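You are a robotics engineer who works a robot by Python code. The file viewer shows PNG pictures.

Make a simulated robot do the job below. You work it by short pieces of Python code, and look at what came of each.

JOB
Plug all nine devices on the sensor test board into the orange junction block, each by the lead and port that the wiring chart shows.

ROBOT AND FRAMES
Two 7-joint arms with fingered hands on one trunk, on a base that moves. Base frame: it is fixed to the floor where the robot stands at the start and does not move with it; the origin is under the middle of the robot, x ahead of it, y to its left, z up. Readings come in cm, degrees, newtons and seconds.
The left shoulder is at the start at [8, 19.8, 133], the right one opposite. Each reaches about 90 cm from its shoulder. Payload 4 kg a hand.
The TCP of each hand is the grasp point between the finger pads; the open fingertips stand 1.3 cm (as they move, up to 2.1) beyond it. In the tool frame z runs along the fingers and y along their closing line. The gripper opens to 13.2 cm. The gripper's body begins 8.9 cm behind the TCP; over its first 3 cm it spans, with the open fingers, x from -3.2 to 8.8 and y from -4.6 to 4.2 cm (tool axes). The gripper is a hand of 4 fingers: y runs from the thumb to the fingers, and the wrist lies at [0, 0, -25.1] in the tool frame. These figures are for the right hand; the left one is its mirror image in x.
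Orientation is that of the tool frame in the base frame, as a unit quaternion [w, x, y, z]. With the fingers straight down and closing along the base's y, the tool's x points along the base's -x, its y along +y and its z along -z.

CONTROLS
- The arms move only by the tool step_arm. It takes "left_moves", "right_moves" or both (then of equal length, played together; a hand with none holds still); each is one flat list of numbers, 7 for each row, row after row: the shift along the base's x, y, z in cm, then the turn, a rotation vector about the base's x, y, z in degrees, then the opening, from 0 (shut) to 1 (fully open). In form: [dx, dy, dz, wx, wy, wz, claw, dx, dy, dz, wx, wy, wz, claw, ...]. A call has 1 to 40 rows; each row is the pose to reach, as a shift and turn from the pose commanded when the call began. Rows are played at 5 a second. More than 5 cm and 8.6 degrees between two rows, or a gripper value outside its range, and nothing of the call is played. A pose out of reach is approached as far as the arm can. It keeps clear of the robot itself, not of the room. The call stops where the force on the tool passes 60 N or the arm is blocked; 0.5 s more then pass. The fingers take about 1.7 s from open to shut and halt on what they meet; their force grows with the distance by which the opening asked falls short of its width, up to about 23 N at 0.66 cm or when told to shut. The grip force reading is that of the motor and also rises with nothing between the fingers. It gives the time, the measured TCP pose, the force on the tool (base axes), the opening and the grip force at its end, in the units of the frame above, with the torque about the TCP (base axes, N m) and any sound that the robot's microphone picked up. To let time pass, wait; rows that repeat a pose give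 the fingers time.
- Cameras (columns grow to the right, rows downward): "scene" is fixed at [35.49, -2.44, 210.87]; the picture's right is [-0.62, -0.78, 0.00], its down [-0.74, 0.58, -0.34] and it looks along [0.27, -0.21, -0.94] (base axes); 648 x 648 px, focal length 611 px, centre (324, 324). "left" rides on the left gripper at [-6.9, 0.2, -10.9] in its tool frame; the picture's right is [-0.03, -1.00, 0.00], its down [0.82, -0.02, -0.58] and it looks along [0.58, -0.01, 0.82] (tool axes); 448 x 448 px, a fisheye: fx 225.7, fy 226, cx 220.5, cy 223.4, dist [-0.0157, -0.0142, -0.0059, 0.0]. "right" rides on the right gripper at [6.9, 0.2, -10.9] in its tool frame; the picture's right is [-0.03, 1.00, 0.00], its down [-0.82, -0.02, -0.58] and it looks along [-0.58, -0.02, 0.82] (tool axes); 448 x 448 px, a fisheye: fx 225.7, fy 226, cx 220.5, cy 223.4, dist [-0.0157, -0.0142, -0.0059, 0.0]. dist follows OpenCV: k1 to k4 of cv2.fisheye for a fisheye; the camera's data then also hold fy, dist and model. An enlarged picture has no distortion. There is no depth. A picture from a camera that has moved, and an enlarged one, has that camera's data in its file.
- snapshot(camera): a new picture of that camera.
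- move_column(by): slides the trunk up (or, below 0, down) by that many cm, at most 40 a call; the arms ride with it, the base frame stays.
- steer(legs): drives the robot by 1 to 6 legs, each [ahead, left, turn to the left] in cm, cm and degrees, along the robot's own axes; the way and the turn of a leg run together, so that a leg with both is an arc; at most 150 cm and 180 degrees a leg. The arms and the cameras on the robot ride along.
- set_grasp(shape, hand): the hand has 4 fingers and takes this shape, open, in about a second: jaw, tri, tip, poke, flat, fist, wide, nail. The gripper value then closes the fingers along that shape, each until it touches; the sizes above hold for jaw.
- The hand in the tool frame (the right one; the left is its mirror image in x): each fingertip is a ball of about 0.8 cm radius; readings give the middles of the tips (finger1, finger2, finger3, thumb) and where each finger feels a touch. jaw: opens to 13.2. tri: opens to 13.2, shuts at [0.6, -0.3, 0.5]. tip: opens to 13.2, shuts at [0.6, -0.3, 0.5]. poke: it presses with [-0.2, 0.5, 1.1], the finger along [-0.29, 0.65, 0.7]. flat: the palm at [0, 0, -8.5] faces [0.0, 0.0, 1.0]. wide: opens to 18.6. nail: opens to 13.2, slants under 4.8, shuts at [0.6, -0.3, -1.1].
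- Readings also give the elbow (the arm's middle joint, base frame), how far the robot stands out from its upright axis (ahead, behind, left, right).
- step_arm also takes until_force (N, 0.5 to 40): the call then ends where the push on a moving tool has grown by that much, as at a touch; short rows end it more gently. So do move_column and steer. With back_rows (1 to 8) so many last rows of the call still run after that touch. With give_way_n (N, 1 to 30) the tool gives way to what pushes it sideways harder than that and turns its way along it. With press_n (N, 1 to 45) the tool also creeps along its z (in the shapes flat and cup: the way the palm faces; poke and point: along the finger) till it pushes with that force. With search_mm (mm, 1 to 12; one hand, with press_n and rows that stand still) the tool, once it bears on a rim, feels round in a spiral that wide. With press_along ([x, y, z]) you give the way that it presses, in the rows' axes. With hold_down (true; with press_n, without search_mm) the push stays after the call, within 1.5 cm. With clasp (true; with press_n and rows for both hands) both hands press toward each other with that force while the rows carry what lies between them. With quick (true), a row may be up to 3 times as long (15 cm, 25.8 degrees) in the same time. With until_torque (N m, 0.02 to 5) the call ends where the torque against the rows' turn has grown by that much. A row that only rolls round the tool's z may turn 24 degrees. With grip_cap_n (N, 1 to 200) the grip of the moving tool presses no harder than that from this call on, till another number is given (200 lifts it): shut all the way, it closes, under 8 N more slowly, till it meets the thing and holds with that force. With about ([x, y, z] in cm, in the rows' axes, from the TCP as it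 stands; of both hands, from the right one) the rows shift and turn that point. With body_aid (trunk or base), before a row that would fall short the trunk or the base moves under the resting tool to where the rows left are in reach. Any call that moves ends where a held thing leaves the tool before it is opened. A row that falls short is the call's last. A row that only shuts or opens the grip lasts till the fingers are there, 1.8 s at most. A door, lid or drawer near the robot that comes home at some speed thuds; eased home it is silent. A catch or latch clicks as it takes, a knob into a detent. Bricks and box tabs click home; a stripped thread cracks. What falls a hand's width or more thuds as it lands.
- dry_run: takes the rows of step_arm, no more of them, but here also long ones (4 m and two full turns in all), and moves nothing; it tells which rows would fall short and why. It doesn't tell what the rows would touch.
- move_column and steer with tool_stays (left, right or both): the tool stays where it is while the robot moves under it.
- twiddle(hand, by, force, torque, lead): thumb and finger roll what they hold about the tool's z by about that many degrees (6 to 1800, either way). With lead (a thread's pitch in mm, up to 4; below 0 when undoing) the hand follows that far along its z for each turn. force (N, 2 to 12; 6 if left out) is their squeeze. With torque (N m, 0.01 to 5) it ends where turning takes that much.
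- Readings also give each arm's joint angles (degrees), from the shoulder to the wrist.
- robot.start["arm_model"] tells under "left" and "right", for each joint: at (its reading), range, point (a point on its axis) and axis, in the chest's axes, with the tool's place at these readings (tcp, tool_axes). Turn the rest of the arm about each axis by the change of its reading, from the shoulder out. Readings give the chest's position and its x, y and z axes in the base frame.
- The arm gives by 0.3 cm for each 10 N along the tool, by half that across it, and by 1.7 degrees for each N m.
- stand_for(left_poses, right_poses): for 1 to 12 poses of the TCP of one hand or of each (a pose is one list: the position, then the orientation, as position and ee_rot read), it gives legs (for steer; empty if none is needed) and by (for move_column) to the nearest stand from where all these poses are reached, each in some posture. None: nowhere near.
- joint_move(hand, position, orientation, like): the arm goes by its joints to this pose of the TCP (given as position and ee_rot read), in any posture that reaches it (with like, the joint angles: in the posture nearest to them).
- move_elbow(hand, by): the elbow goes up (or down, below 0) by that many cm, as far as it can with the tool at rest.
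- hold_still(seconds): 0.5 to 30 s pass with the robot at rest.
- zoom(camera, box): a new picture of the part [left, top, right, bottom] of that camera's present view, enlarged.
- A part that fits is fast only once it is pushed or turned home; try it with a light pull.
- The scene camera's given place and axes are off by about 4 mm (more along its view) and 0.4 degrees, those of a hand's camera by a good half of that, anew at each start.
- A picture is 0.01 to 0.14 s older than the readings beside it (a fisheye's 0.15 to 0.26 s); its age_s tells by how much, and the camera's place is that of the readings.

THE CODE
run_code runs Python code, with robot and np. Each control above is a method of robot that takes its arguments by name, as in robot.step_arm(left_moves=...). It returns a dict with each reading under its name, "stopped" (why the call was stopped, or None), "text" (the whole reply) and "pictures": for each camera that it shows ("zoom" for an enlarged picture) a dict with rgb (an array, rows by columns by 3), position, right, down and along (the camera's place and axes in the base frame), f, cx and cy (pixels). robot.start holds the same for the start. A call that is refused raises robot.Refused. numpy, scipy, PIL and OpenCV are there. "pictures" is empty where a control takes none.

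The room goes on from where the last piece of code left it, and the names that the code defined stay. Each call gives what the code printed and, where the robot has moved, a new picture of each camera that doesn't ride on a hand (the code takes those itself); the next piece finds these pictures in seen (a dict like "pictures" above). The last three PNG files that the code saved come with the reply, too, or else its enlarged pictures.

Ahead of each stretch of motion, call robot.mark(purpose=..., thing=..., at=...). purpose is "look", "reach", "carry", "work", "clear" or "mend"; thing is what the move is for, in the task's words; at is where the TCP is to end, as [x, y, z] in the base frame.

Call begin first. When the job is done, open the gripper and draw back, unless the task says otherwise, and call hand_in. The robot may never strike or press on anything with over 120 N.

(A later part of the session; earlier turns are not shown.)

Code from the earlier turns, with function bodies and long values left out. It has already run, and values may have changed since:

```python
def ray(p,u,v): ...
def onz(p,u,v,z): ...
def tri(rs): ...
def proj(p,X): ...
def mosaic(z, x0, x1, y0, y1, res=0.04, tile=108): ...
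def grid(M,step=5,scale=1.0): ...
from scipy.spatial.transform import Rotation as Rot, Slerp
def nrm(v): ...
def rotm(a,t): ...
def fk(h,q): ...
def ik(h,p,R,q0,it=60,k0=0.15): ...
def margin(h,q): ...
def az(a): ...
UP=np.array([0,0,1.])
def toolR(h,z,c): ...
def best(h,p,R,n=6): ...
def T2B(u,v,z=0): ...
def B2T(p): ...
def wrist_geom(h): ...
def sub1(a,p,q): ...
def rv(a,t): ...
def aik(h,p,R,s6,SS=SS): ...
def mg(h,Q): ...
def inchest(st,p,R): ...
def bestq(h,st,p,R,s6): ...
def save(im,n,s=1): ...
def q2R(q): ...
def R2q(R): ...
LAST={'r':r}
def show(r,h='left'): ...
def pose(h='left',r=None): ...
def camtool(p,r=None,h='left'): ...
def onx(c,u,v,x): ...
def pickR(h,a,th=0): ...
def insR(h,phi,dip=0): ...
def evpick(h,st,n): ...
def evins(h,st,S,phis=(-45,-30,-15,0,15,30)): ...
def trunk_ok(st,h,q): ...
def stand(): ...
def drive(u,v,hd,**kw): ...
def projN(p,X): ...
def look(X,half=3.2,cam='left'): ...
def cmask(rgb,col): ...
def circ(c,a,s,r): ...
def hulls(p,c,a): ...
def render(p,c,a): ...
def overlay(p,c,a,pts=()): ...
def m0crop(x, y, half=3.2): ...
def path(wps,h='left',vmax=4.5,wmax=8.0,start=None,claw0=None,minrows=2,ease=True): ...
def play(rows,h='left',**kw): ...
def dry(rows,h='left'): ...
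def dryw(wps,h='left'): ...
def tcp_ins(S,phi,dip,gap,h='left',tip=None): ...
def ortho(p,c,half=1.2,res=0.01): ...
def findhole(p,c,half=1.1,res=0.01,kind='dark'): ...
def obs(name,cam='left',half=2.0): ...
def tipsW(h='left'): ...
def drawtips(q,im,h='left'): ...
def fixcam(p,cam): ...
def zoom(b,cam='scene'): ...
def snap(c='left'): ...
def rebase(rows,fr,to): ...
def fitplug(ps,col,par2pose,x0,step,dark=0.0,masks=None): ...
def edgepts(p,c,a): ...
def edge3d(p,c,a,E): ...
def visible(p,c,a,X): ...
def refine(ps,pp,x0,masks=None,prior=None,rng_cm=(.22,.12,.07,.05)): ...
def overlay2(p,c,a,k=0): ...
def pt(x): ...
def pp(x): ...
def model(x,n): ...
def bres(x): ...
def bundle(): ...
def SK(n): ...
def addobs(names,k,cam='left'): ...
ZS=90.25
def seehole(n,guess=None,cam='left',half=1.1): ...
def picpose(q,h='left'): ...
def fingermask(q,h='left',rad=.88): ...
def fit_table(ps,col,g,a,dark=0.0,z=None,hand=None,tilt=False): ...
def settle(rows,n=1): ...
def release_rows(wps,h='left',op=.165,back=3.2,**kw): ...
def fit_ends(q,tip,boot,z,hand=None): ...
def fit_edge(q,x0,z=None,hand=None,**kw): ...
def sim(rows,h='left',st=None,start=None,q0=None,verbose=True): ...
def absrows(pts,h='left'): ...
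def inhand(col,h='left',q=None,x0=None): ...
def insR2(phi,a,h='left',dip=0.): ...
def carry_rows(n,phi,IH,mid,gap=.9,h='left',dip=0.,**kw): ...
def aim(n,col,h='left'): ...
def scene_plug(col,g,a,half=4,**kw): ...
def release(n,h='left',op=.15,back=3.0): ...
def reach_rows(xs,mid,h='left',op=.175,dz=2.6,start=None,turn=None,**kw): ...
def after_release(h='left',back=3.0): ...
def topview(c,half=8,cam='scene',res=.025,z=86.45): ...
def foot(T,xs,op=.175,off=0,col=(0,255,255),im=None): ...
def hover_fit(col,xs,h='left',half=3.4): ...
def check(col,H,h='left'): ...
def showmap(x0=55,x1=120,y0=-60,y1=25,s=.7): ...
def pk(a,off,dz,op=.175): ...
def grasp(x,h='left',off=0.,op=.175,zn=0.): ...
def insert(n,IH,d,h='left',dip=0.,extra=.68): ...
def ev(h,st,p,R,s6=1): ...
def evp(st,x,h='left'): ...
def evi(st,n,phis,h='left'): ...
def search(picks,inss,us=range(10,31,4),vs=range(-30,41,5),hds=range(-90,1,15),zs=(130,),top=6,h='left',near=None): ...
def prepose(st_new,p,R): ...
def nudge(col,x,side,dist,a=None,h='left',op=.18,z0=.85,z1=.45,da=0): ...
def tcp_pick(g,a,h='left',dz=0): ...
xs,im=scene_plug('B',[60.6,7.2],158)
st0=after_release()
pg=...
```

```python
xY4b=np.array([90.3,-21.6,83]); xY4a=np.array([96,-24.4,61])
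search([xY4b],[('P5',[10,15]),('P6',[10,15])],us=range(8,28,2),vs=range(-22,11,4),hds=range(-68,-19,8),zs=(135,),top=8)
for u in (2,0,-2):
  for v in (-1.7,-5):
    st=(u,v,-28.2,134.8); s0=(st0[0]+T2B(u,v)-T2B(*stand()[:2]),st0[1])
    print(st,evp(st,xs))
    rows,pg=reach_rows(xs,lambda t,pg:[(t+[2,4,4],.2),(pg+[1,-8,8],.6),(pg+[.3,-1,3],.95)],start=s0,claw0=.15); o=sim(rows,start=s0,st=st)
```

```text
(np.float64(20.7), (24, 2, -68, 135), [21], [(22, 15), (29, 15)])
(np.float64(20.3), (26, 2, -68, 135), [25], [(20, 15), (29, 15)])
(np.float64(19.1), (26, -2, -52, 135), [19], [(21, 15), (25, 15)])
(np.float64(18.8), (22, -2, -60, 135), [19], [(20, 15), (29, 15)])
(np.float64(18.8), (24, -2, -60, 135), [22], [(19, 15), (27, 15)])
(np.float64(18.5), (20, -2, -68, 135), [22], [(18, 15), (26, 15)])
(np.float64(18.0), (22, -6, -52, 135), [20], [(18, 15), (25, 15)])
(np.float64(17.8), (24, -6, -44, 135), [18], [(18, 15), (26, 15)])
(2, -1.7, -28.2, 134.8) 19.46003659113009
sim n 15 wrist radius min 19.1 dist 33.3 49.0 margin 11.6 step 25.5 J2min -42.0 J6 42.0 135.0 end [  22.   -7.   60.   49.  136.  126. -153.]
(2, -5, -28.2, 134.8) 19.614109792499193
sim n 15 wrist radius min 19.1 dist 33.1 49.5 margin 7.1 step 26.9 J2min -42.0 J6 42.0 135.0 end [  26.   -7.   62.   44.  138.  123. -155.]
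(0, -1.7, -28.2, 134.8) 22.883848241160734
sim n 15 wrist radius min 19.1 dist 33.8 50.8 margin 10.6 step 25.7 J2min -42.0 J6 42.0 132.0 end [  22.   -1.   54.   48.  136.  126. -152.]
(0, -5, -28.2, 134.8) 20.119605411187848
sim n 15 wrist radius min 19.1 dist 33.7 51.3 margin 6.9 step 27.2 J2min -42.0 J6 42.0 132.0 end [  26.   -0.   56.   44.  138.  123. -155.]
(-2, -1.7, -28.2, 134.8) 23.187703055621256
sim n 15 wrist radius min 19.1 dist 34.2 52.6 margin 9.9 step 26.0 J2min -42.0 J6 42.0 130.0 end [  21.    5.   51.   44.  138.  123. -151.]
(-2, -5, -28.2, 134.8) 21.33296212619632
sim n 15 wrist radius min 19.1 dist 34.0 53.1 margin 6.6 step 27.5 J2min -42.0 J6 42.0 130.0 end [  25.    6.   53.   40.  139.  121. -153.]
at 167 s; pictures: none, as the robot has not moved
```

```python
for u in (0,-2):
  for v in (-1.7,):
    st=(u,v,-28.2,134.8)
    Q=ev('left',st,*st0)[1]
    rows,pg=reach_rows(xs,lambda t,pg:[(t+[.5,3,4],.18),(pg+[1.5,-9,8.5],.55),(pg+[.3,-1.2,3],.95)],start=st0,claw0=.15); o=sim(rows,start=st0,st=st,q0=Q); print(o[:,[0,2,4,5,6,7,8,9,10]].round()[:9])
```

```text
sim n 15 wrist radius min 25.5 dist 37.0 50.8 margin 8.2 step 25.2 J2min -45.0 J6 35.0 125.0 end [  22.   -2.   58.   44.  138.  123. -151.]
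[[  27.   40.  -17.  -26.   28.   80.   66.   41.    4.]
 [  26.   28.  -14.  -38.   45.   81.   90.   35.  -18.]
 [  26.   22.  -10.  -44.   54.   83.  115.   35.  -43.]
 [  26.   21.   -5.  -45.   58.   84.  137.   40.  -68.]
 [  28.   14.    1.  -43.   61.   84.  150.   50.  -87.]
 [  30.    9.    6.  -38.   61.   83.  155.   62. -102.]
 [  32.    8.   10.  -32.   59.   83.  156.   77. -113.]
 [  34.   11.   13.  -26.   58.   82.  153.   90. -122.]
 [  36.   14.   15.  -20.   57.   79.  150.  102. -130.]]
sim n 15 wrist radius min 27.3 dist 38.5 52.6 margin 6.8 step 31.6 J2min -50.0 J6 29.0 123.0 end [  21.    4.   55.   40.  139.  121. -149.]
[[  28.   34.  -15.  -32.   47.   62.   58.   40.   13.]
 [  28.   22.  -12.  -44.   66.   61.   80.   32.   -5.]
 [  27.   16.   -8.  -50.   73.   63.  108.   29.  -32.]
 [  28.   17.   -3.  -49.   72.   69.  136.   34.  -64.]
 [  30.   13.    2.  -44.   70.   73.  151.   46.  -86.]
 [  32.    7.    6.  -39.   70.   72.  157.   59. -101.]
 [  34.    7.   10.  -32.   66.   73.  157.   73. -112.]
 [  36.    9.   13.  -25.   64.   72.  155.   86. -120.]
 [  38.   12.   15.  -19.   63.   69.  152.   98. -128.]]
at 167 s; pictures: none, as the robot has not moved
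```

```python
def fkw(q,st=None,h='left'):
    st=st or stand(); x,R,P,A=fk(h,q); C=rotm(UP,np.radians(st[2])); return T2B(st[0],st[1],st[3])+C@x,C@R
def qnear(p,R,q,st=None,h='left'):
    st=st or stand(); Q=aik(h,*inchest(st,p,R),np.sign(q[5]),np.radians(np.arange(10,150,1.)))
    M=mg(h,Q); c=((Q-q)**2).sum(1)*.02+(np.maximum(0,25-M)**2).sum(1)*.1+1e4*(M.min(1)<0); return Q[c.argmin()]
qn=np.array(LAST['r']['left_joint angles']); print(fkw(qn)[0],pose()[0])
qa=qnear(st0[0]+[0,1,2],st0[1],qn); pg,Rg=tcp_pick(xs[:2],xs[2],dz=6); qb=qnear(pg,Rg,np.array([23,-25,70,58,136,126,-154.])); print(qa.round(),qb.round())
for s in np.linspace(0,1,9):
    p,R=fkw(qa+(qb-qa)*s); print(round(s,2),p.round(1),R[:,2].round(2),R[:,0].round(2))
```

```text
[ 61.55191471 -12.83713991  93.96992923] [ 61.83 -13.04  93.94]
[-29. -30.  15.  95.  59.  56.   3.] [  23.  -26.   77.   55.  131.  133. -159.]
0.0 [ 59.  -11.4  96.7] [ 0.98 -0.19  0.09] [ 0.09 -0.01 -1.  ]
0.12 [63.2 -5.3 95.9] [ 1.   0.1 -0. ] [-0.02  0.13 -0.99]
0.25 [65.5  0.7 94.2] [ 0.93  0.34 -0.15] [-0.23  0.21 -0.95]
0.38 [66.1  5.6 92. ] [ 0.79  0.51 -0.34] [-0.49  0.21 -0.84]
0.5 [65.6  8.9 89.8] [ 0.61  0.59 -0.53] [-0.73  0.16 -0.66]
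0.62 [64.4 10.3 88.3] [ 0.42  0.56 -0.72] [-0.9   0.12 -0.43]
0.75 [63.2 10.2 87.8] [ 0.24  0.44 -0.87] [-0.97  0.14 -0.2 ]
0.88 [62.3  8.7 88.9] [ 0.1   0.24 -0.97] [-0.97  0.25 -0.04]
1.0 [61.9  6.7 91.8] [ 0.02 -0.01 -1.  ] [-0.91  0.42 -0.02]
at 167 s; pictures: none, as the robot has not moved
```

```python
def jturn(qa,qb,Ra,Rb,st=None):
    """orientation along the joint arc, pinned to the true end orientations"""
    Ea=Rot.from_matrix(Ra@fkw(qa,st)[1].T).as_rotvec(); Eb=Rot.from_matrix(Rb@fkw(qb,st)[1].T).as_rotvec()
    return lambda s:Rot.from_rotvec(Ea*(1-s)+Eb*s).as_matrix()@fkw(qa+(qb-qa)*s,st)[1]
tn=jturn(qa,qb,st0[1],Rg)
mid=lambda t,pg:[([60.3,-6,97.6],.12),([64,2,98],.32),([65,7,96.5],.55),([63.2,7.8,93.5],.8),(pg+[.1,.1,2.2],.98)]
rows,pg=reach_rows(xs,mid,start=st0,turn=tn,claw0=.15); o=sim(rows,start=st0); print(o[:,[0,2,4,5,6,7,8,9,10]].round())
```

```text
sim n 21 wrist radius min 20.9 dist 39.4 46.1 margin 16.6 step 12.8 J2min -34.0 J6 62.0 135.0 end [  23.  -25.   73.   54.  136.  126. -154.]
[[  21.   36.  -30.  -30.   17.   91.   60.   62.   -1.]
 [  21.   35.  -30.  -31.   18.   96.   65.   68.  -14.]
 [  22.   35.  -29.  -31.   20.   98.   69.   74.  -24.]
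 [  23.   32.  -26.  -34.   27.   96.   74.   77.  -34.]
 [  24.   32.  -22.  -34.   32.   95.   78.   81.  -44.]
 [  26.   33.  -19.  -33.   35.   93.   80.   86.  -54.]
 [  28.   35.  -16.  -31.   38.   92.   82.   92.  -64.]
 [  29.   34.  -13.  -32.   44.   90.   87.   96.  -74.]
 [  30.   36.   -9.  -30.   46.   89.   90.  101.  -84.]
 [  32.   37.   -6.  -29.   50.   85.   91.  108.  -94.]
 [  34.   40.   -4.  -26.   53.   81.   92.  115. -103.]
 [  34.   38.   -0.  -27.   57.   79.   97.  118. -111.]
 [  35.   36.    3.  -26.   59.   77.  101.  122. -120.]
 [  36.   32.    7.  -26.   63.   73.  104.  127. -128.]
 [  37.   31.   10.  -23.   64.   70.  106.  133. -136.]
 [  37.   29.   13.  -24.   66.   69.  112.  134. -143.]
 [  37.   23.   17.  -24.   66.   68.  118.  135. -149.]
 [  38.   19.   20.  -25.   71.   62.  126.  133. -153.]
 [  38.   17.   22.  -24.   71.   58.  132.  130. -155.]
 [  38.   18.   23.  -25.   73.   54.  136.  126. -154.]
 [  38.   18.   23.  -25.   73.   54.  136.  126. -154.]]
at 167 s; pictures: none, as the robot has not moved
```

```python
r=release('D1')
t,R=pose(); tn=jturn(qa,qb,R,Rg)
rows,pg=reach_rows(xs,mid,turn=tn); o=sim(rows)
robot.mark(purpose='reach',thing='blue lead',at=pg.tolist())
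r=play(rows)
x2=hover_fit('B',xs)
```

```text
t 169.4 stopped None {'position': [58.9, -12.26, 94.44], 'ee_rot': [0.735, 0.068, 0.672, -0.067], 'ft_force': [1.0, 0.3, -0.9], 'wrist_torque': [0.0, 0.0, -0.01], 'finger_gap': 2.09, 'grasp_force': 0.1, 'fingertips': [[-1.83, 1.8, -1.08], [1.85, 1.76, -1.14], [1.87, -1.78, -1.07], [-1.75, -1.73, -1.1]], 'joint angles': [-30.8, -26.7, 11.6, 91.7, 55.9, 59.5, 5.4], 'elbow': [19.2, 17.18, 103.07]}
  >> left joints allow a turn about the tool's z of: [180.0, -160.0] | stops so far: 2
sim n 21 wrist radius min 20.8 dist 39.4 46.2 margin 16.6 step 12.9 J2min -34.0 J6 62.0 135.0 end [  23.  -25.   72.   55.  136.  126. -154.]
t 173.9 stopped None {'position': [61.82, 6.67, 88.28], 'ee_rot': [0.009, 0.213, 0.977, -0.002], 'ft_force': [-0.8, -0.2, -0.2], 'wrist_torque': [-0.03, -0.02, 0.0], 'finger_gap': 2.23, 'grasp_force': 0.0, 'fingertips': [[-1.8, 1.88, -1.08], [1.81, 1.9, -1.08], [1.81, -1.93, -1.09], [-1.76, -1.9, -1.07]], 'joint angles': [23.2, -18.2, 54.0, 71.4, 130.2, 134.7, -160.0], 'elbow': [31.1, 9.21, 108.14]}
  >> left joints allow a turn about the tool's z of: [20.0, -350.0] | stops so far: 2
fit [ 59.92   7.54 155.77] moved [-0.13  0.03  0.51] rms 0.012
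at 174 s; pictures: scene, fit.png
```

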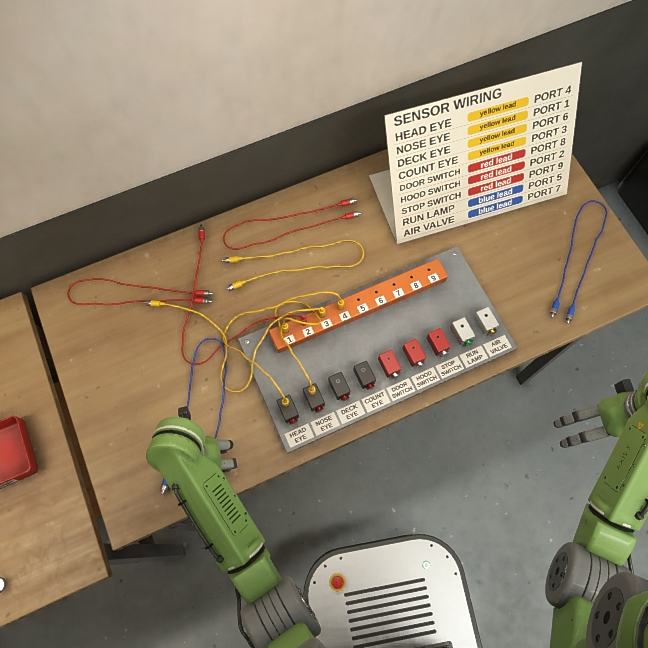

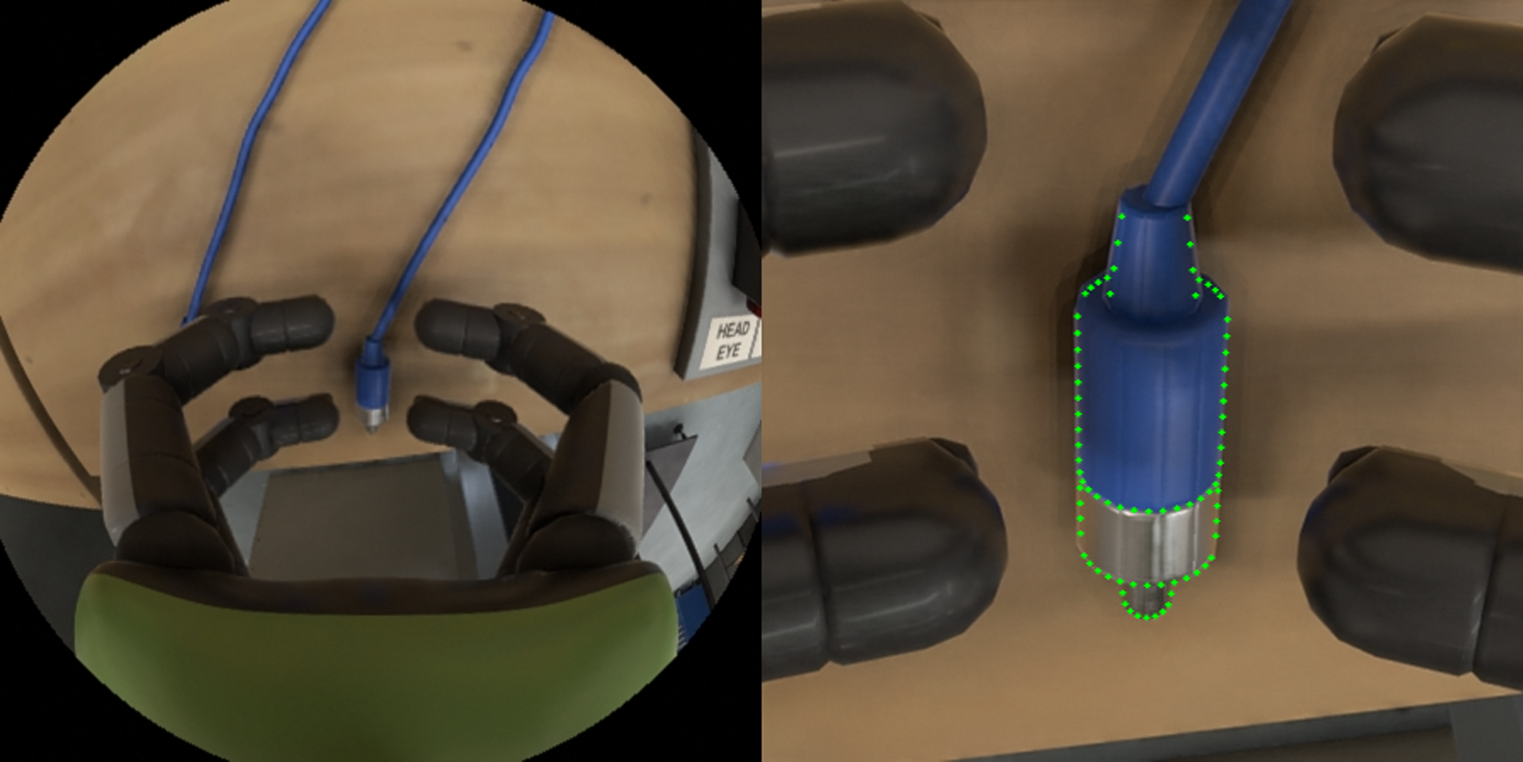

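```python
r=grasp(x2); IH=inhand('B'); print(IH['x'].round(2),IH['zg'],IH['rms']); save(np.hstack([snap('left')['rgb'],IH['im']]),'fit',1.5)
```

```text
t 175.0 stopped None {'position': [61.82, 6.69, 85.78], 'ee_rot': [0.009, 0.209, 0.978, 0.0], 'ft_force': [-1.0, -0.1, -0.4], 'wrist_torque': [-0.02, 0.0, 0.03], 'finger_gap': 2.23, 'grasp_force': 0.0, 'fingertips': [[-1.8, 1.88, -1.08], [1.81, 1.9, -1.08], [1.81, -1.93, -1.09], [-1.76, -1.9, -1.07]], 'joint angles': [23.1, -16.8, 49.5, 71.4, 133.5, 129.4, -155.9], 'elbow': [30.66, 9.29, 106.89]}
  >> left joints allow a turn about the tool's z of: [20.0, -340.0] | stops so far: 2
t 177.4 stopped None {'position': [61.8, 6.61, 85.73], 'ee_rot': [0.01, 0.209, 0.978, 0.0], 'ft_force': [0.4, 0.9, 1.8], 'mean force': [0.02, 0.23, 2.02], 'wrist_torque': [0.0, -0.03, 0.03], 'finger_gap': 0.31, 'grasp_force': 4.8, 'fingertips': [[-1.76, 0.58, -1.07], [1.79, 1.33, -1.1], [1.88, -1.28, -1.1], [-1.86, -0.92, -1.02]], 'touch': [[-1.75, 0.62, -0.37], [1.78, 0.65, -1.01], [1.88, -0.71, -1.01], None], 'joint angles': [23.2, -16.9, 49.4, 71.5, 133.8, 129.1, -155.8], 'elbow': [30.66, 9.29, 106.89]}
  >> left joints allow a turn about the tool's z of: [20.0, -340.0] | stops so far: 2
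[ 2.35 -0.02 -2.9  -0.69  0.29] 0.33504034681339734 0.00614327800795018
at 177 s; pictures: scene, fit.png
```

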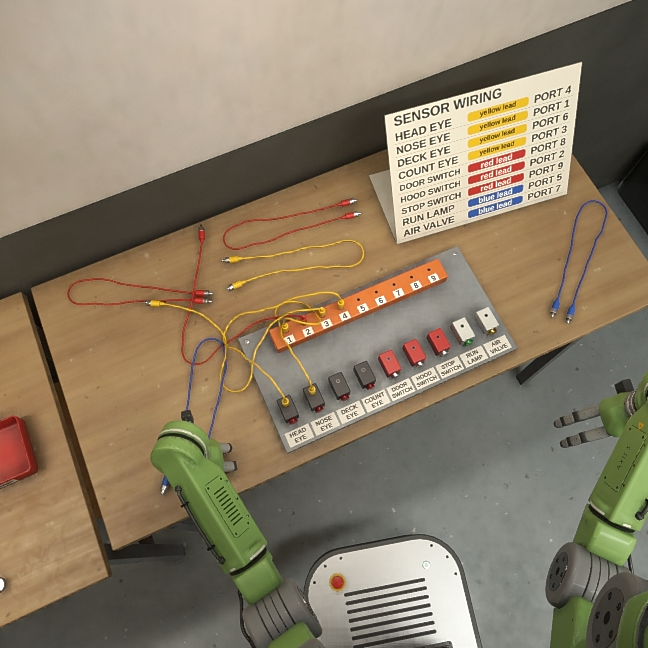

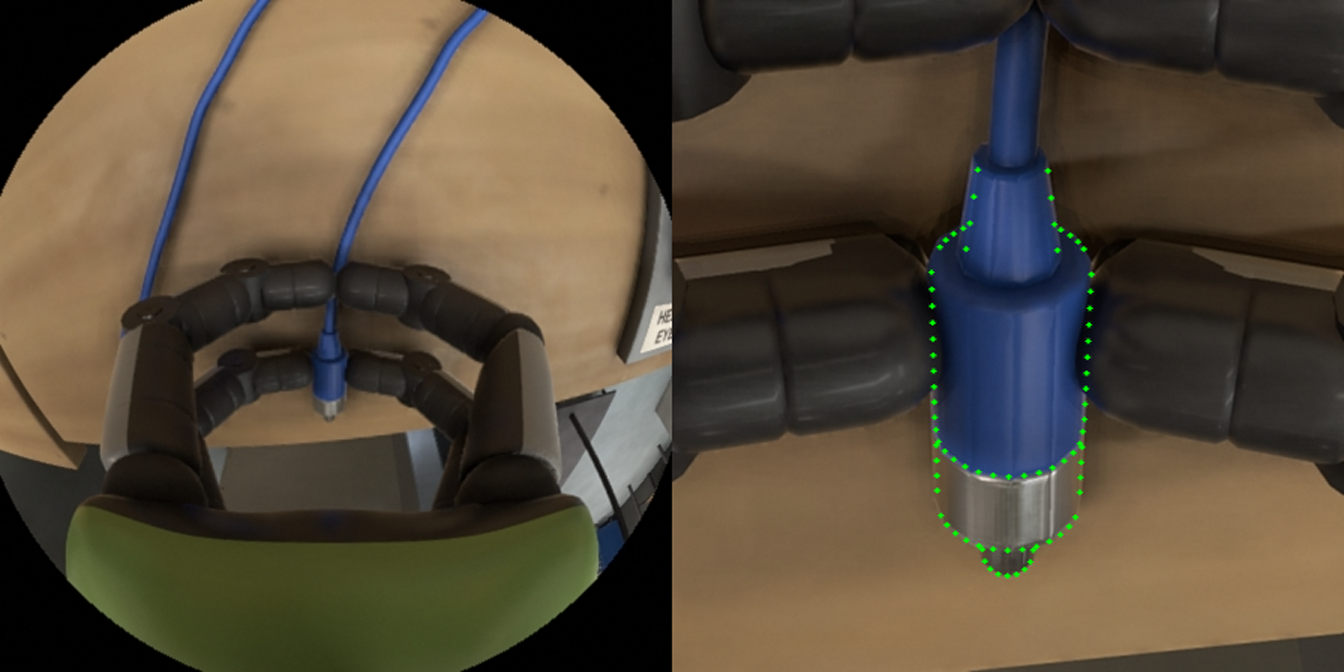

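```python
xR2=np.array([93.9,-14,-130]); xR2b=np.array([92.3,-12.7,-130])
search([xY4b,xR2],[('P5',[10,15]),('P6',[10,15]),('P8',[0,5,10,15])],us=range(16,31,2),vs=range(-14,11,3),hds=range(-76,-35,8),zs=(135,),top=8)
print([ (n,np.round(B2T(SK(n)[:2]),1)) for n in ['P1','P5','P6','P7','P8','P9','D1','D3','D4','D5','D6','D7','D8','D9']])
```

```text
(np.float64(22.0), (22, 4, -76, 135), [22, 23], [(23, 15), (31, 15), (26, 0)])
(np.float64(21.4), (24, 4, -76, 135), [22, 30], [(21, 15), (31, 15), (27, 0)])
(np.float64(21.0), (22, 1, -68, 135), [21, 21], [(22, 15), (31, 15), (26, 0)])
(np.float64(20.3), (30, 4, -68, 135), [21, 35], [(21, 15), (26, 15), (20, 0)])
(np.float64(20.2), (28, 1, -60, 135), [22, 30], [(20, 15), (26, 15), (20, 0)])
(np.float64(20.1), (24, 1, -68, 135), [22, 26], [(20, 15), (29, 15), (27, 0)])
(np.float64(20.1), (26, 4, -76, 135), [26, 30], [(20, 15), (30, 15), (28, 0)])
(np.float64(20.1), (30, 7, -76, 135), [21, 35], [(23, 15), (28, 10), (20, 0)])
[('P1', array([76.7, -3.9])), ('P5', array([ 76.9, -20.7])), ('P6', array([ 76.9, -24.9])), ('P7', array([ 76.9, -29.1])), ('P8', array([ 77. , -33.3])), ('P9', array([ 77. , -37.6])), ('D1', array([62.4,  1.9])), ('D3', array([62.5, -9.4])), ('D4', array([ 62.5, -15.1])), ('D5', array([ 62.6, -20.8])), ('D6', array([ 62.6, -26.5])), ('D7', array([ 62.7, -32.2])), ('D8', array([ 62.7, -38. ])), ('D9', array([ 62.7, -43.7]))]
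at 177 s; pictures: none, as the robot has not moved
```

```python
stN=(26,0,-62,134.8)
t,R=pose(); qn=np.array(LAST['r']['left_joint angles'])
R2=insR2(15,IH['a'],dip=1.2); S=SK('P5').copy(); S[2]=ZS; p2=S+.9*UP-R2@IH['tip']
q2=ev('left',stN,p2,R2)[1]; print(q2.round(),p2.round(1))
def after(stn,p,R):
    pc,Rc=inchest(stand(),p,R); C=rotm(UP,np.radians(stn[2])); return T2B(stn[0],stn[1],stn[3])+C@pc,C@Rc
pl=t+[0,0,17]
for s in (0,.15,.3):
    Rl=fkw(qn+(q2-qn)*s)[1]; pa,Ra=after(stN,pl,Rl); print(s,Rl[:,2].round(2),np.round(B2T(pa[:2]),1),ev('left',stand(),pl,Rl))
def lift_rows(wps,h='left',**kw):
    t,R=pose(h); r0=np.array([[0,0,z,0,0,0,0] for z in (.6,1.4,2.6)]); p0=t+[0,0,2.6]
    return np.r_[r0,rebase(path([(np.array(p,float),Rr,0) for p,Rr in wps],h,start=(p0,R),claw0=0,**kw),(p0,R),(t,R))]
Rl=fkw(qn+(q2-qn)*.25)[1]
rows=lift_rows([(t+[1,-.5,9],Slerp([0,1],Rot.from_matrix([R,Rl]))(.3).as_matrix()),(t+[1.5,-2,17.5],Rl)]); o=sim(rows)
pa,Ra=after(stN,t+[1.5,-2,17.5],Rl); print(pa,np.round(B2T(pa[:2]),1))
tn=jturn(o[-1,4:],q2,Ra,R2,stN)
wps=[(T2B(79.5,-17,104),tn(.45),0),(p2+[.3,-.4,5.5],tn(.93),0),(p2,R2,0)]
rows2=path(wps,start=(pa,Ra),claw0=0); o2=sim(rows2,st=stN,start=(pa,Ra),q0=o[-1,4:]); print(o2[:,[0,2,4,5,6,7,8,9,10]].round())
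for a in rows2: 
    Rr=Rot.from_rotvec(np.radians(a[3:6])).as_matrix()@Ra; p=pa+a[:3]; print(np.round(B2T(p[:2]),1),p[2].round(1),'wrist',np.round(B2T((p-25*Rr[:,2])[:2])),(p-25*Rr[:,2])[2].round(),Rr[:,0].round(2))
```

```text
[-29.  -6.  18.  75.  55. 112. -33.] [ 70.8 -38.5  96.2]
0 [ 0.02 -0.01 -1.  ] [80.6 -9.1] (np.float64(-5.627488289787934), array([  22.99784187,  -30.01601529,  100.62748829,   43.388527  ,
        119.71286334,  148.42229741, -169.65154597]))
0.15 [ 0.05  0.22 -0.97] [80.6 -9.1] (np.float64(1.8927695929170198), array([  14.44595518,  -24.67828683,   88.70326246,   53.97502437,
         92.19261175,  162.7381536 , -169.09073811]))
0.3 [ 0.12  0.43 -0.9 ] [80.6 -9.1] (np.float64(4.226736395093866), array([   6.15140564,  -28.02718897,   90.7732636 ,   51.25392536,
         88.21960003,  151.29910295, -144.94512042]))
sim n 9 wrist radius min 38.1 dist 40.9 44.9 margin 6.1 step 10.3 J2min -24.0 J6 128.0 156.0 end [   7.  -20.   89.   46.   89.  156. -152.]
[ 76.27081478 -30.58948856 102.74      ] [ 81.4 -11.5]
sim n 15 wrist radius min 35.3 dist 41.1 51.9 margin 6.4 step 12.2 J2min -21.0 J6 112.0 154.0 end [-29. -19.  48.  50.  55. 112. -26.]
[[  40.    6.    5.  -21.   89.   47.   88.  154. -147.]
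 [  40.    9.   -0.  -21.   86.   50.   83.  153. -139.]
 [  40.   10.   -4.  -19.   81.   53.   76.  154. -134.]
 [  41.   11.   -8.  -17.   78.   53.   70.  153. -127.]
 [  42.   12.  -12.  -15.   76.   49.   66.  152. -119.]
 [  43.   14.  -15.  -13.   77.   43.   62.  150. -110.]
 [  42.   19.  -17.  -15.   73.   48.   62.  145. -102.]
 [  41.   24.  -20.  -16.   67.   54.   62.  140.  -93.]
 [  40.   30.  -22.  -17.   63.   58.   62.  134.  -83.]
 [  40.   34.  -24.  -18.   61.   59.   62.  128.  -73.]
 [  39.   39.  -26.  -18.   56.   60.   60.  124.  -63.]
 [  38.   41.  -27.  -18.   54.   58.   57.  120.  -52.]
 [  37.   44.  -28.  -19.   51.   56.   55.  116.  -40.]
 [  36.   47.  -29.  -19.   48.   53.   55.  113.  -31.]
 [  35.   47.  -29.  -19.   48.   50.   55.  112.  -26.]]
[ 81.2 -12. ] 103.0 wrist [ 75. -20.] 126.0 [-0.78  0.62 -0.1 ]
[ 80.8 -13.2] 103.4 wrist [ 72. -22.] 125.0 [-0.8   0.57 -0.19]
[ 80.4 -14.2] 103.6 wrist [ 70. -25.] 124.0 [-0.8   0.53 -0.29]
[ 80.1 -15.2] 103.8 wrist [ 68. -27.] 123.0 [-0.79  0.48 -0.38]
[ 79.8 -16.1] 104.0 wrist [ 67. -29.] 121.0 [-0.77  0.43 -0.47]
[ 79.5 -16.9] 104.0 wrist [ 65. -31.] 119.0 [-0.73  0.39 -0.56]
[ 79.3 -17.6] 104.0 wrist [ 63. -31.] 118.0 [-0.66  0.36 -0.66]
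[ 79.1 -18.4] 103.8 wrist [ 61. -31.] 116.0 [-0.57  0.33 -0.75]
[ 79.  -19.2] 103.6 wrist [ 59. -31.] 114.0 [-0.48  0.29 -0.83]
[ 78.8 -19.8] 103.3 wrist [ 58. -30.] 112.0 [-0.38  0.24 -0.89]
[ 78.7 -20.4] 102.8 wrist [ 56. -30.] 109.0 [-0.27  0.19 -0.94]
[ 78.5 -20.7] 102.2 wrist [ 55. -30.] 106.0 [-0.17  0.13 -0.98]
[ 78.2 -20.7] 100.4 wrist [ 54. -28.] 102.0 [-0.07  0.06 -1.  ]
[ 78.  -20.5] 97.5 wrist [ 54. -27.] 98.0 [-0.04  0.03 -1.  ]
[ 77.9 -20.5] 96.2 wrist [ 54. -27.] 97.0 [-0.02  0.01 -1.  ]
at 177 s; pictures: none, as the robot has not moved
```

```python
for pitch,yaw in ((35,15),(45,25),(45,35),(55,35)):
    Rl=rotm(UP,np.radians(yaw))@rotm(az(-24-90),np.radians(pitch))@R
    sl=Slerp([0,1],Rot.from_matrix([R,Rl]))
    rows=lift_rows([(t+[1.5,0,9],sl(.45).as_matrix()),(t+[3,-1,17.5],Rl)]); print(pitch,yaw,Rl[:,2].round(2)); o=sim(rows)
    pa,Ra=after(stN,t+[3,-1,17.5],Rl); print(np.round(B2T(pa[:2]),1))
    tn=jturn(o[-1,4:],q2,Ra,R2,stN)
    wps=[(T2B(79.5,-17.5,104),tn(.5),0),(p2+[.3,-.4,5.5],tn(.93),0),(p2,R2,0)]
    rows2=path(wps,start=(pa,Ra),claw0=0); o2=sim(rows2,st=stN,start=(pa,Ra),q0=o[-1,4:])
```

```text
35 15 [ 0.58 -0.09 -0.81]
sim n 10 wrist radius min 26.9 dist 29.4 44.9 margin 17.7 step 8.4 J2min -37.0 J6 113.0 128.0 end [  23.  -33.   56.  105.  145.  113. -130.]
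[ 83.1 -11. ]
sim n 13 wrist radius min 26.8 dist 29.2 51.9 margin 25.6 step 14.3 J2min -34.0 J6 112.0 136.0 end [-29. -12.  31.  65.  55. 112. -31.]
45 25 [ 0.72  0.02 -0.69]
sim n 11 wrist radius min 23.8 dist 28.0 44.9 margin 17.7 step 10.8 J2min -35.0 J6 96.0 128.0 end [  16.  -35.   46.  115.  141.   96. -109.]
[ 83.1 -11. ]
sim n 11 wrist radius min 24.3 dist 28.3 51.9 margin 30.6 step 17.9 J2min -35.0 J6 99.0 126.0 end [-29. -12.  31.  65.  55. 112. -31.]
45 35 [ 0.71  0.14 -0.69]
sim n 12 wrist radius min 25.0 dist 29.0 44.9 margin 17.7 step 9.2 J2min -43.0 J6 96.0 128.0 end [  9. -43.  59. 104. 129.  96. -93.]
[ 83.1 -11. ]
sim n 10 wrist radius min 25.8 dist 29.7 51.9 margin 25.0 step 16.5 J2min -41.0 J6 99.0 122.0 end [-29. -15.  37.  59.  55. 112. -29.]
55 35 [ 0.81  0.16 -0.56]
sim n 13 wrist radius min 22.7 dist 29.0 44.9 margin 17.7 step 10.4 J2min -41.0 J6 83.0 128.0 end [  6. -40.  44. 114. 127.  83. -83.]
[ 83.1 -11. ]
sim n 9 wrist radius min 23.9 dist 29.9 51.9 margin 27.0 step 18.3 J2min -39.0 J6 89.0 115.0 end [-29. -12.  31.  65.  55. 112. -31.]
at 177 s; pictures: none, as the robot has not moved
```

```python
for pitch,yaw,sh in ((22,20,[4,1,17.5]),(25,30,[4,1,17.5]),(20,35,[3,1,17.5])):
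    Rl=rotm(UP,np.radians(yaw))@rotm(az(-24-90),np.radians(pitch))@R
    sl=Slerp([0,1],Rot.from_matrix([R,Rl]))
    rows=lift_rows([(t+[1.7,.4,9],sl(.45).as_matrix()),(t+sh,Rl)]); print(pitch,yaw,Rl[:,2].round(2)); o=sim(rows)
    pa,Ra=after(stN,t+sh,Rl); print(np.round(B2T(pa[:2]),1))
    tn=jturn(o[-1,4:],q2,Ra,R2,stN)
    wps=[(T2B(80,-17.5,104),tn(.5),0),(p2+[.3,-.4,5.5],tn(.93),0),(p2,R2,0)]
    rows2=path(wps,start=(pa,Ra),claw0=0); o2=sim(rows2,st=stN,start=(pa,Ra),q0=o[-1,4:])
```

```text
22 20 [ 0.39 -0.02 -0.92]
sim n 9 wrist radius min 32.6 dist 33.8 44.9 margin 17.7 step 7.7 J2min -29.0 J6 126.0 132.0 end [  25.  -29.   72.   84.  132.  131. -138.]
[84.7 -9.5]
sim n 14 wrist radius min 32.2 dist 33.4 51.9 margin 19.8 step 11.3 J2min -27.0 J6 112.0 144.0 end [-29. -15.  37.  59.  55. 112. -29.]
25 30 [ 0.44  0.05 -0.9 ]
sim n 10 wrist radius min 31.6 dist 33.1 44.9 margin 17.7 step 6.4 J2min -31.0 J6 126.0 128.0 end [  21.  -30.   70.   87.  129.  127. -125.]
[84.7 -9.5]
sim n 13 wrist radius min 31.5 dist 32.9 51.9 margin 23.6 step 12.6 J2min -31.0 J6 112.0 139.0 end [-29. -17.  43.  55.  55. 112. -28.]
20 35 [ 0.35  0.07 -0.93]
sim n 10 wrist radius min 32.8 dist 34.0 44.9 margin 17.7 step 6.4 J2min -29.0 J6 127.0 136.0 end [  20.  -29.   73.   83.  121.  136. -126.]
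[83.8 -9.2]
sim n 13 wrist radius min 32.7 dist 33.9 51.9 margin 20.0 step 11.9 J2min -29.0 J6 112.0 144.0 end [-29. -15.  37.  59.  55. 112. -29.]
at 177 s; pictures: none, as the robot has not moved
```

```python
Rl=rotm(UP,np.radians(24))@rotm(az(-24-90),np.radians(22))@R; sl=Slerp([0,1],Rot.from_matrix([R,Rl]))
rows=lift_rows([(t+[1.6,.2,9],sl(.45).as_matrix()),(t+[3.5,0,17.5],Rl)]); o=sim(rows)
robot.mark(purpose='carry',thing='blue lead to port 5',at=p2.tolist())
r=play(rows)
if not r['stopped']: r=drive(*stN[:3])
save(snap('left')['rgb'],'l',1.5)
```

```text
sim n 9 wrist radius min 32.2 dist 33.5 44.9 margin 17.7 step 7.8 J2min -30.0 J6 126.0 132.0 end [  22.  -30.   72.   85.  129.  131. -133.]
t 180.0 stopped None {'position': [65.39, 6.53, 103.17], 'ee_rot': [0.199, 0.002, 0.98, 0.003], 'ft_force': [0.3, -0.6, -0.2], 'wrist_torque': [-0.01, 0.03, 0.01], 'finger_gap': 0.27, 'grasp_force': 5.1, 'fingertips': [[-1.76, 0.58, -1.07], [1.79, 1.33, -1.1], [1.88, -1.28, -1.1], [-1.86, -0.92, -1.02]], 'touch': [None, [1.73, 0.73, -1.01], [1.91, -0.68, -1.0], None], 'joint angles': [21.9, -24.2, 63.0, 92.1, 124.9, 137.9, -137.9], 'elbow': [30.25, 9.32, 109.07]}
  >> left joints allow a turn about the tool's z of: [40.0, -330.0] | stops so far: 2
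t 182.6 stopped None {'position': [79.42, -30.18, 103.06], 'ee_rot': [0.19, 0.286, 0.937, -0.055], 'ft_force': [-0.2, 0.0, 0.0], 'wrist_torque': [0.02, 0.0, 0.03], 'finger_gap': 0.27, 'grasp_force': 4.4, 'fingertips': [[-1.76, 0.58, -1.07], [1.79, 1.33, -1.1], [1.88, -1.28, -1.1], [-1.86, -0.92, -1.02]], 'touch': [None, [1.81, 0.7, -0.89], [1.96, -0.69, -1.11], None], 'joint angles': [21.9, -24.2, 63.0, 92.1, 124.9, 138.0, -137.9], 'elbow': [51.61, -8.3, 109.19]}
  >> stops so far: 2
stand [ 26.4   0.  -61.6 135.3] [50.4, 27.5, 42.1, 47.4]
at 183 s; pictures: scene, l.png
```

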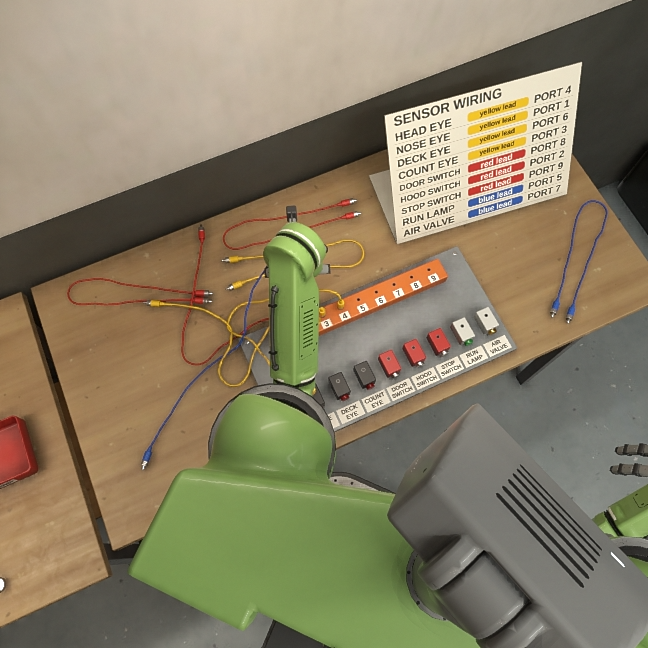

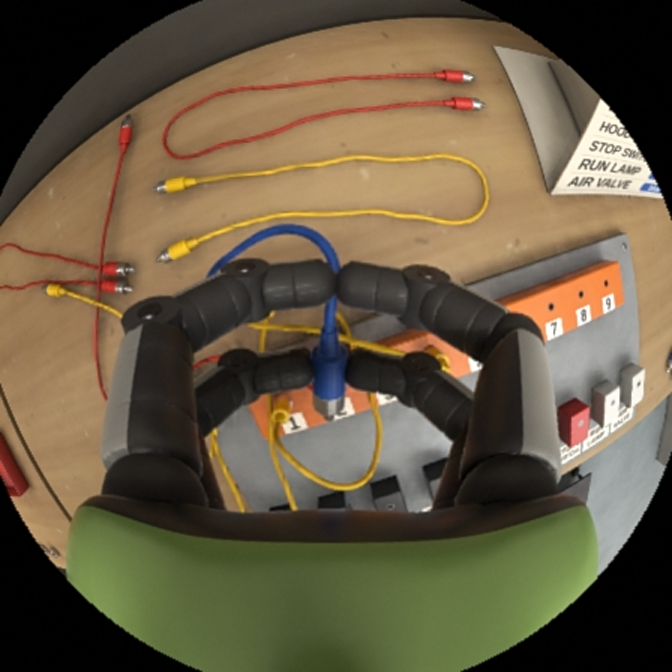

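```python
def to_socket(n,phi,IH,mid,dip=1.2,gap=.9,lift=False,h='left',arc=True,verbose=False,**kw):
    t,R=pose(h); R2=insR2(phi,IH['a'],h,dip); S=SK(n).copy(); S[2]=ZS; p2=S+gap*UP-R2@IH['tip']
    qn=np.array(LAST['r'][h+'_joint angles']); q2=ev(h,stand(),p2,R2)[1]
    if arc: tn=jturn(qn,q2,R,R2)
    else: sl=Slerp([0,1],Rot.from_matrix([R,R2])); tn=lambda s:sl(s).as_matrix()
    wps=[(np.array(p,float),tn(s)) for p,s in mid(t,p2)]+[(p2,R2)]
    rows=lift_rows(wps,h,**kw) if lift else path([(p,Rr,0) for p,Rr in wps],h,claw0=0,**kw)
    rows=settle(rows); o=sim(rows,h)
    if verbose:
        for a,b in zip(rows,o):
            Rr=Rot.from_rotvec(np.radians(a[3:6])).as_matrix()@R; p=t+a[:3]; w=p-25*Rr[:,2]
            print(np.round(B2T(p[:2]),1),p[2].round(1),'wrist',np.round(B2T(w[:2])),w[2].round(),'r',b[0].round(),b[4:].round())
    return rows,p2
IH=inhand('B'); print(IH['x'].round(2))
rows,p2=to_socket('P5',15,IH,lambda t,p2:[(T2B(80.5,-18,104),.5),(p2+[.3,-.5,5.5],.93)],verbose=True)
```

```text
[ 2.31 -0.01 -3.27 -1.07  0.28]
sim n 15 wrist radius min 32.4 dist 33.7 52.4 margin 18.1 step 12.6 J2min -24.0 J6 113.0 146.0 end [-30. -15.  39.  57.  55. 113. -29.]
[ 83.9 -11.2] 103.3 wrist [74. -9.] 126.0 r 32.0 [  17.  -24.   63.   91.  120.  137. -132.]
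[ 83.1 -12.9] 103.6 wrist [ 72. -13.] 126.0 r 33.0 [   8.  -24.   65.   88.  111.  136. -123.]
[ 82.4 -14.5] 103.8 wrist [ 70. -17.] 125.0 r 34.0 [   1.  -22.   64.   85.   99.  138. -116.]
[ 81.7 -15.9] 103.9 wrist [ 68. -21.] 124.0 r 36.0 [  -5.  -19.   64.   79.   89.  141. -110.]
[ 81.1 -17.1] 104.0 wrist [ 67. -25.] 123.0 r 39.0 [ -10.  -16.   66.   69.   80.  144. -105.]
[ 80.5 -18. ] 104.0 wrist [ 66. -29.] 122.0 r 41.0 [-13. -14.  70.  57.  73. 146. -98.]
[ 80.  -18.7] 103.9 wrist [ 64. -29.] 120.0 r 41.0 [-17. -15.  67.  61.  71. 140. -89.]
[ 79.6 -19.4] 103.7 wrist [ 61. -29.] 117.0 r 40.0 [-20. -17.  64.  62.  70. 134. -79.]
[ 79.2 -20. ] 103.4 wrist [ 59. -30.] 114.0 r 39.0 [-24. -17.  59.  64.  67. 129. -71.]
[ 78.9 -20.5] 102.9 wrist [ 57. -30.] 111.0 r 39.0 [-26. -17.  55.  64.  64. 124. -62.]
[ 78.6 -20.8] 102.2 wrist [ 56. -30.] 107.0 r 38.0 [-28. -18.  53.  60.  59. 121. -52.]
[ 78.2 -20.8] 100.5 wrist [ 55. -29.] 103.0 r 37.0 [-29. -17.  47.  60.  56. 117. -42.]
[ 78.  -20.6] 97.5 wrist [ 54. -27.] 98.0 r 36.0 [-30. -15.  40.  58.  55. 114. -33.]
[ 78.  -20.5] 96.2 wrist [ 54. -27.] 97.0 r 35.0 [-30. -15.  39.  57.  55. 113. -29.]
[ 78.  -20.5] 96.2 wrist [ 54. -27.] 97.0 r 35.0 [-30. -15.  39.  57.  55. 113. -29.]
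at 183 s; pictures: 705_zoom.png
```

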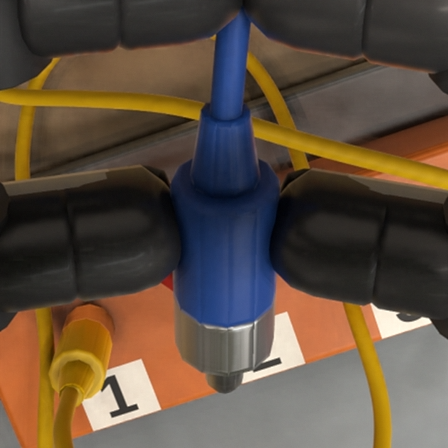

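```python
r=play(rows); IH,H,d=aim('P5','B')
```

```text
t 186.0 stopped None {'position': [70.74, -38.55, 96.17], 'ee_rot': [0.7, -0.001, 0.714, 0.012], 'ft_force': [-0.8, 0.1, -1.2], 'wrist_torque': [0.01, -0.01, -0.01], 'finger_gap': 0.28, 'grasp_force': 4.9, 'fingertips': [[-1.76, 0.58, -1.07], [1.79, 1.33, -1.1], [1.88, -1.28, -1.1], [-1.83, -0.79, -1.0]], 'touch': [None, [1.79, 0.69, -0.94], [1.89, -0.74, -1.03], None], 'joint angles': [-30.0, -12.6, 30.1, 65.7, 54.2, 113.2, -31.2], 'elbow': [46.57, -8.99, 103.68]}
  >> left joints allow a turn about the tool's z of: [150.0, -200.0] | stops so far: 2
inhand [ 2.26 -0.01 -3.43 -1.3   0.31] zg 0.34 rms 0.005 tilt [-0.077 -0.011 -0.997] hole-model [0.13 0.13 0.04] 0.79 d [ 0.06  0.2  -1.13]
at 188 s; pictures: scene, fit.png
```

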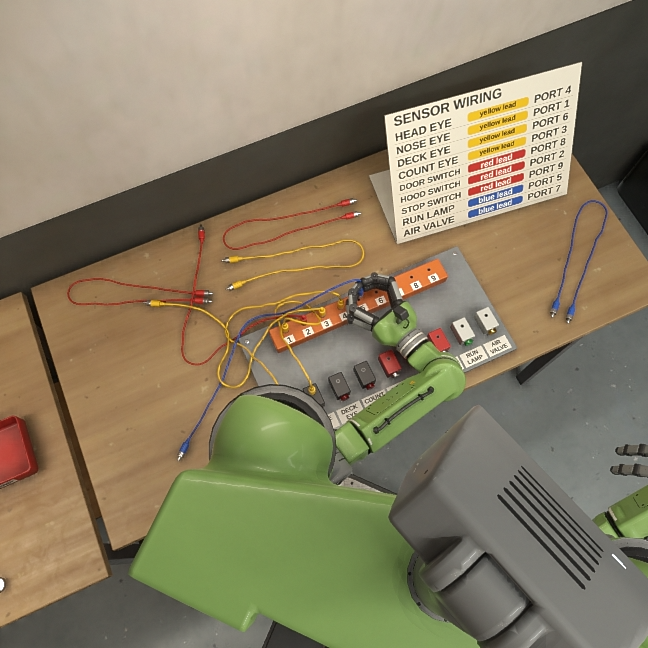

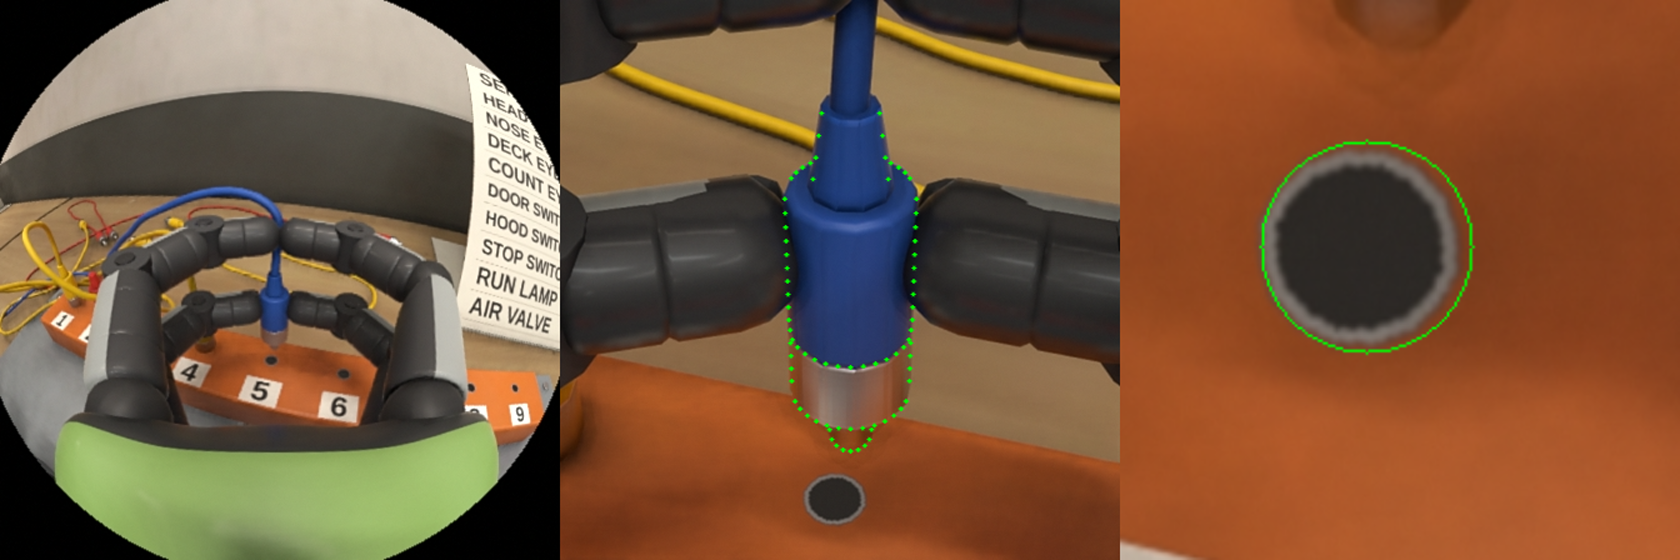

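```python
ok=insert('P5',IH,d,dip=1.2); print(ok); I=check('B',H)
```

```text
t 190.4 stopped stopped in row 9 (left hand): the force on the tool changed by as much as was asked; the commanded pose now lies on the row's line, as far along as the tool got {'position': [70.7, -38.31, 94.64], 'ee_rot': [0.701, 0.003, 0.713, 0.016], 'ft_force': [0.2, -0.3, 0.3], 'wrist_torque': [0.0, -0.02, 0.01], 'finger_gap': 0.3, 'grasp_force': 9.8, 'fingertips': [[-1.76, 0.58, -1.07], [1.77, 1.21, -1.12], [1.84, -1.17, -1.14], [-1.81, -0.9, -0.99]], 'touch': [None, [1.8, 0.67, -1.17], [1.96, -0.71, -1.11], None], 'joint angles': [-30.0, -11.3, 28.3, 63.3, 54.3, 113.1, -28.7], 'elbow': [46.23, -9.42, 103.93]}
  >> left joints allow a turn about the tool's z of: [150.0, -200.0] | stops so far: 2 | stopped in row 9 (left hand): the force on the tool changed by as much as was asked; the commanded pose now lies on the row's line, as far along as the tool got
depth 0.41
t 192.1 stopped None {'position': [70.58, -38.4, 93.89], 'ee_rot': [0.702, 0.001, 0.712, 0.013], 'ft_force': [1.5, 0.9, 13.0], 'wrist_torque': [-0.03, 0.12, 0.0], 'finger_gap': 0.15, 'grasp_force': 21.8, 'fingertips': [[-1.76, 0.52, -0.99], [1.78, 1.14, -1.23], [1.82, -1.04, -1.17], [-1.72, -0.84, -0.99]], 'touch': [None, [1.89, 0.66, -1.05], [1.78, -0.66, -1.08], None], 'joint angles': [-29.9, -10.0, 27.1, 61.7, 54.4, 112.8, -26.8], 'elbow': [46.8, -9.42, 103.86]}
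  >> left joints allow a turn about the tool's z of: [150.0, -200.0] | heard: snap | stops so far: 2
depth 1.16
True
after [ 2.44 -0.   -1.16 -0.19  0.61] tip-hole [ 0.44  0.06 -1.44] [-0.033  0.014 -0.999]
at 192 s; pictures: scene, fit.png
```

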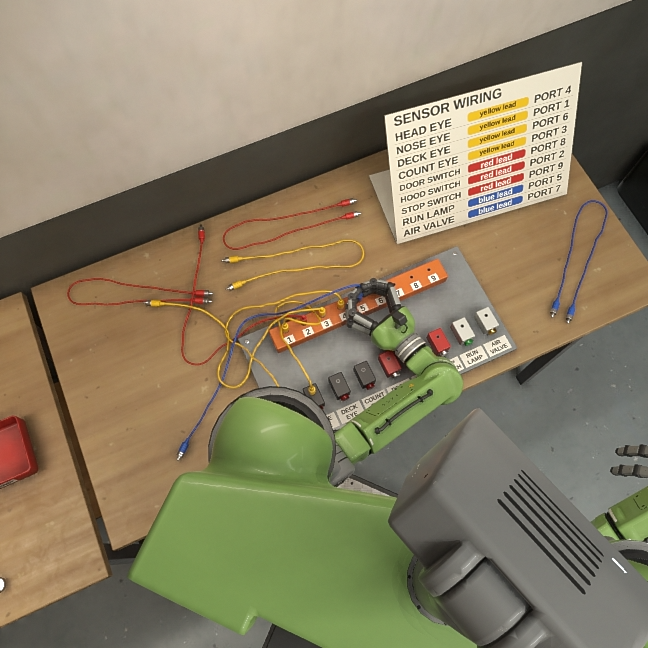

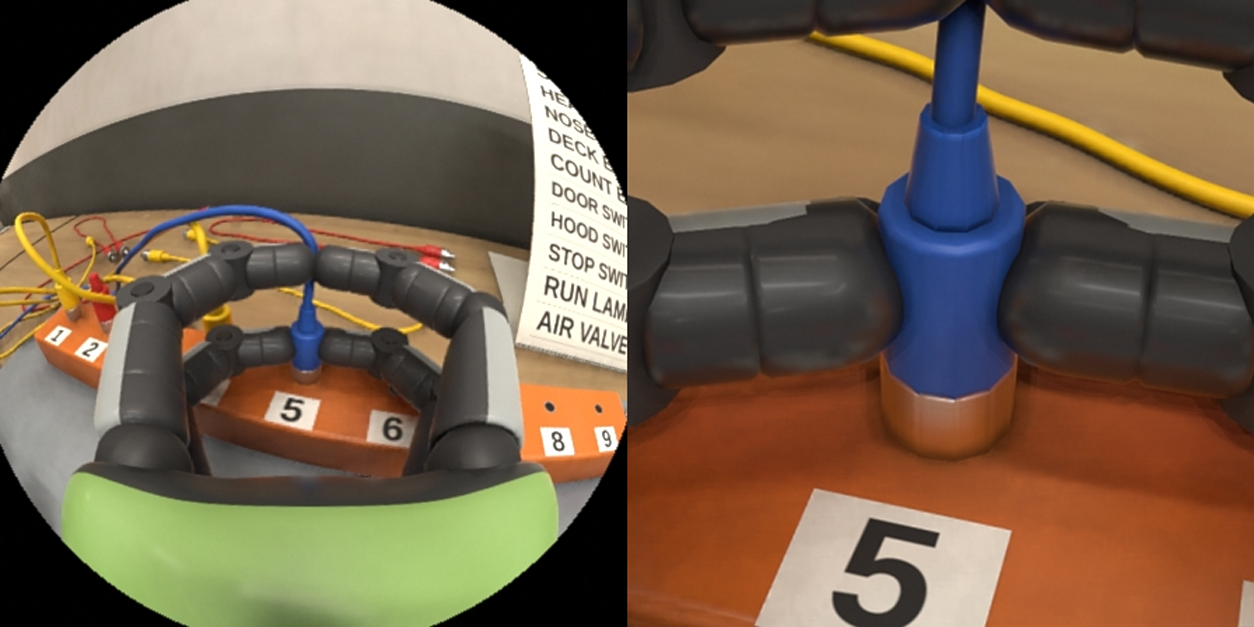

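```python
xb,im1=scene_plug('Y',[90.3,-21.6],83); xa,im2=scene_plug('Y',[96,-24.4],61); print(xb,xa)
T=topview([92,-22],11,res=.03); im=foot(T,xb); im=foot(T,xa,col=(255,0,255),im=im); save(im,'fit',1.2)
showmap(55,112,-60,20,.7); print(evp(stand(),xb),evp(stand(),xa))
```

```text
[ 89.97180032 -21.17203438  78.82312794] [ 95.51634494 -24.23153877  58.74584308]
25.56552515918755 21.279407695842963
at 192 s; pictures: fit.png, map.png
```

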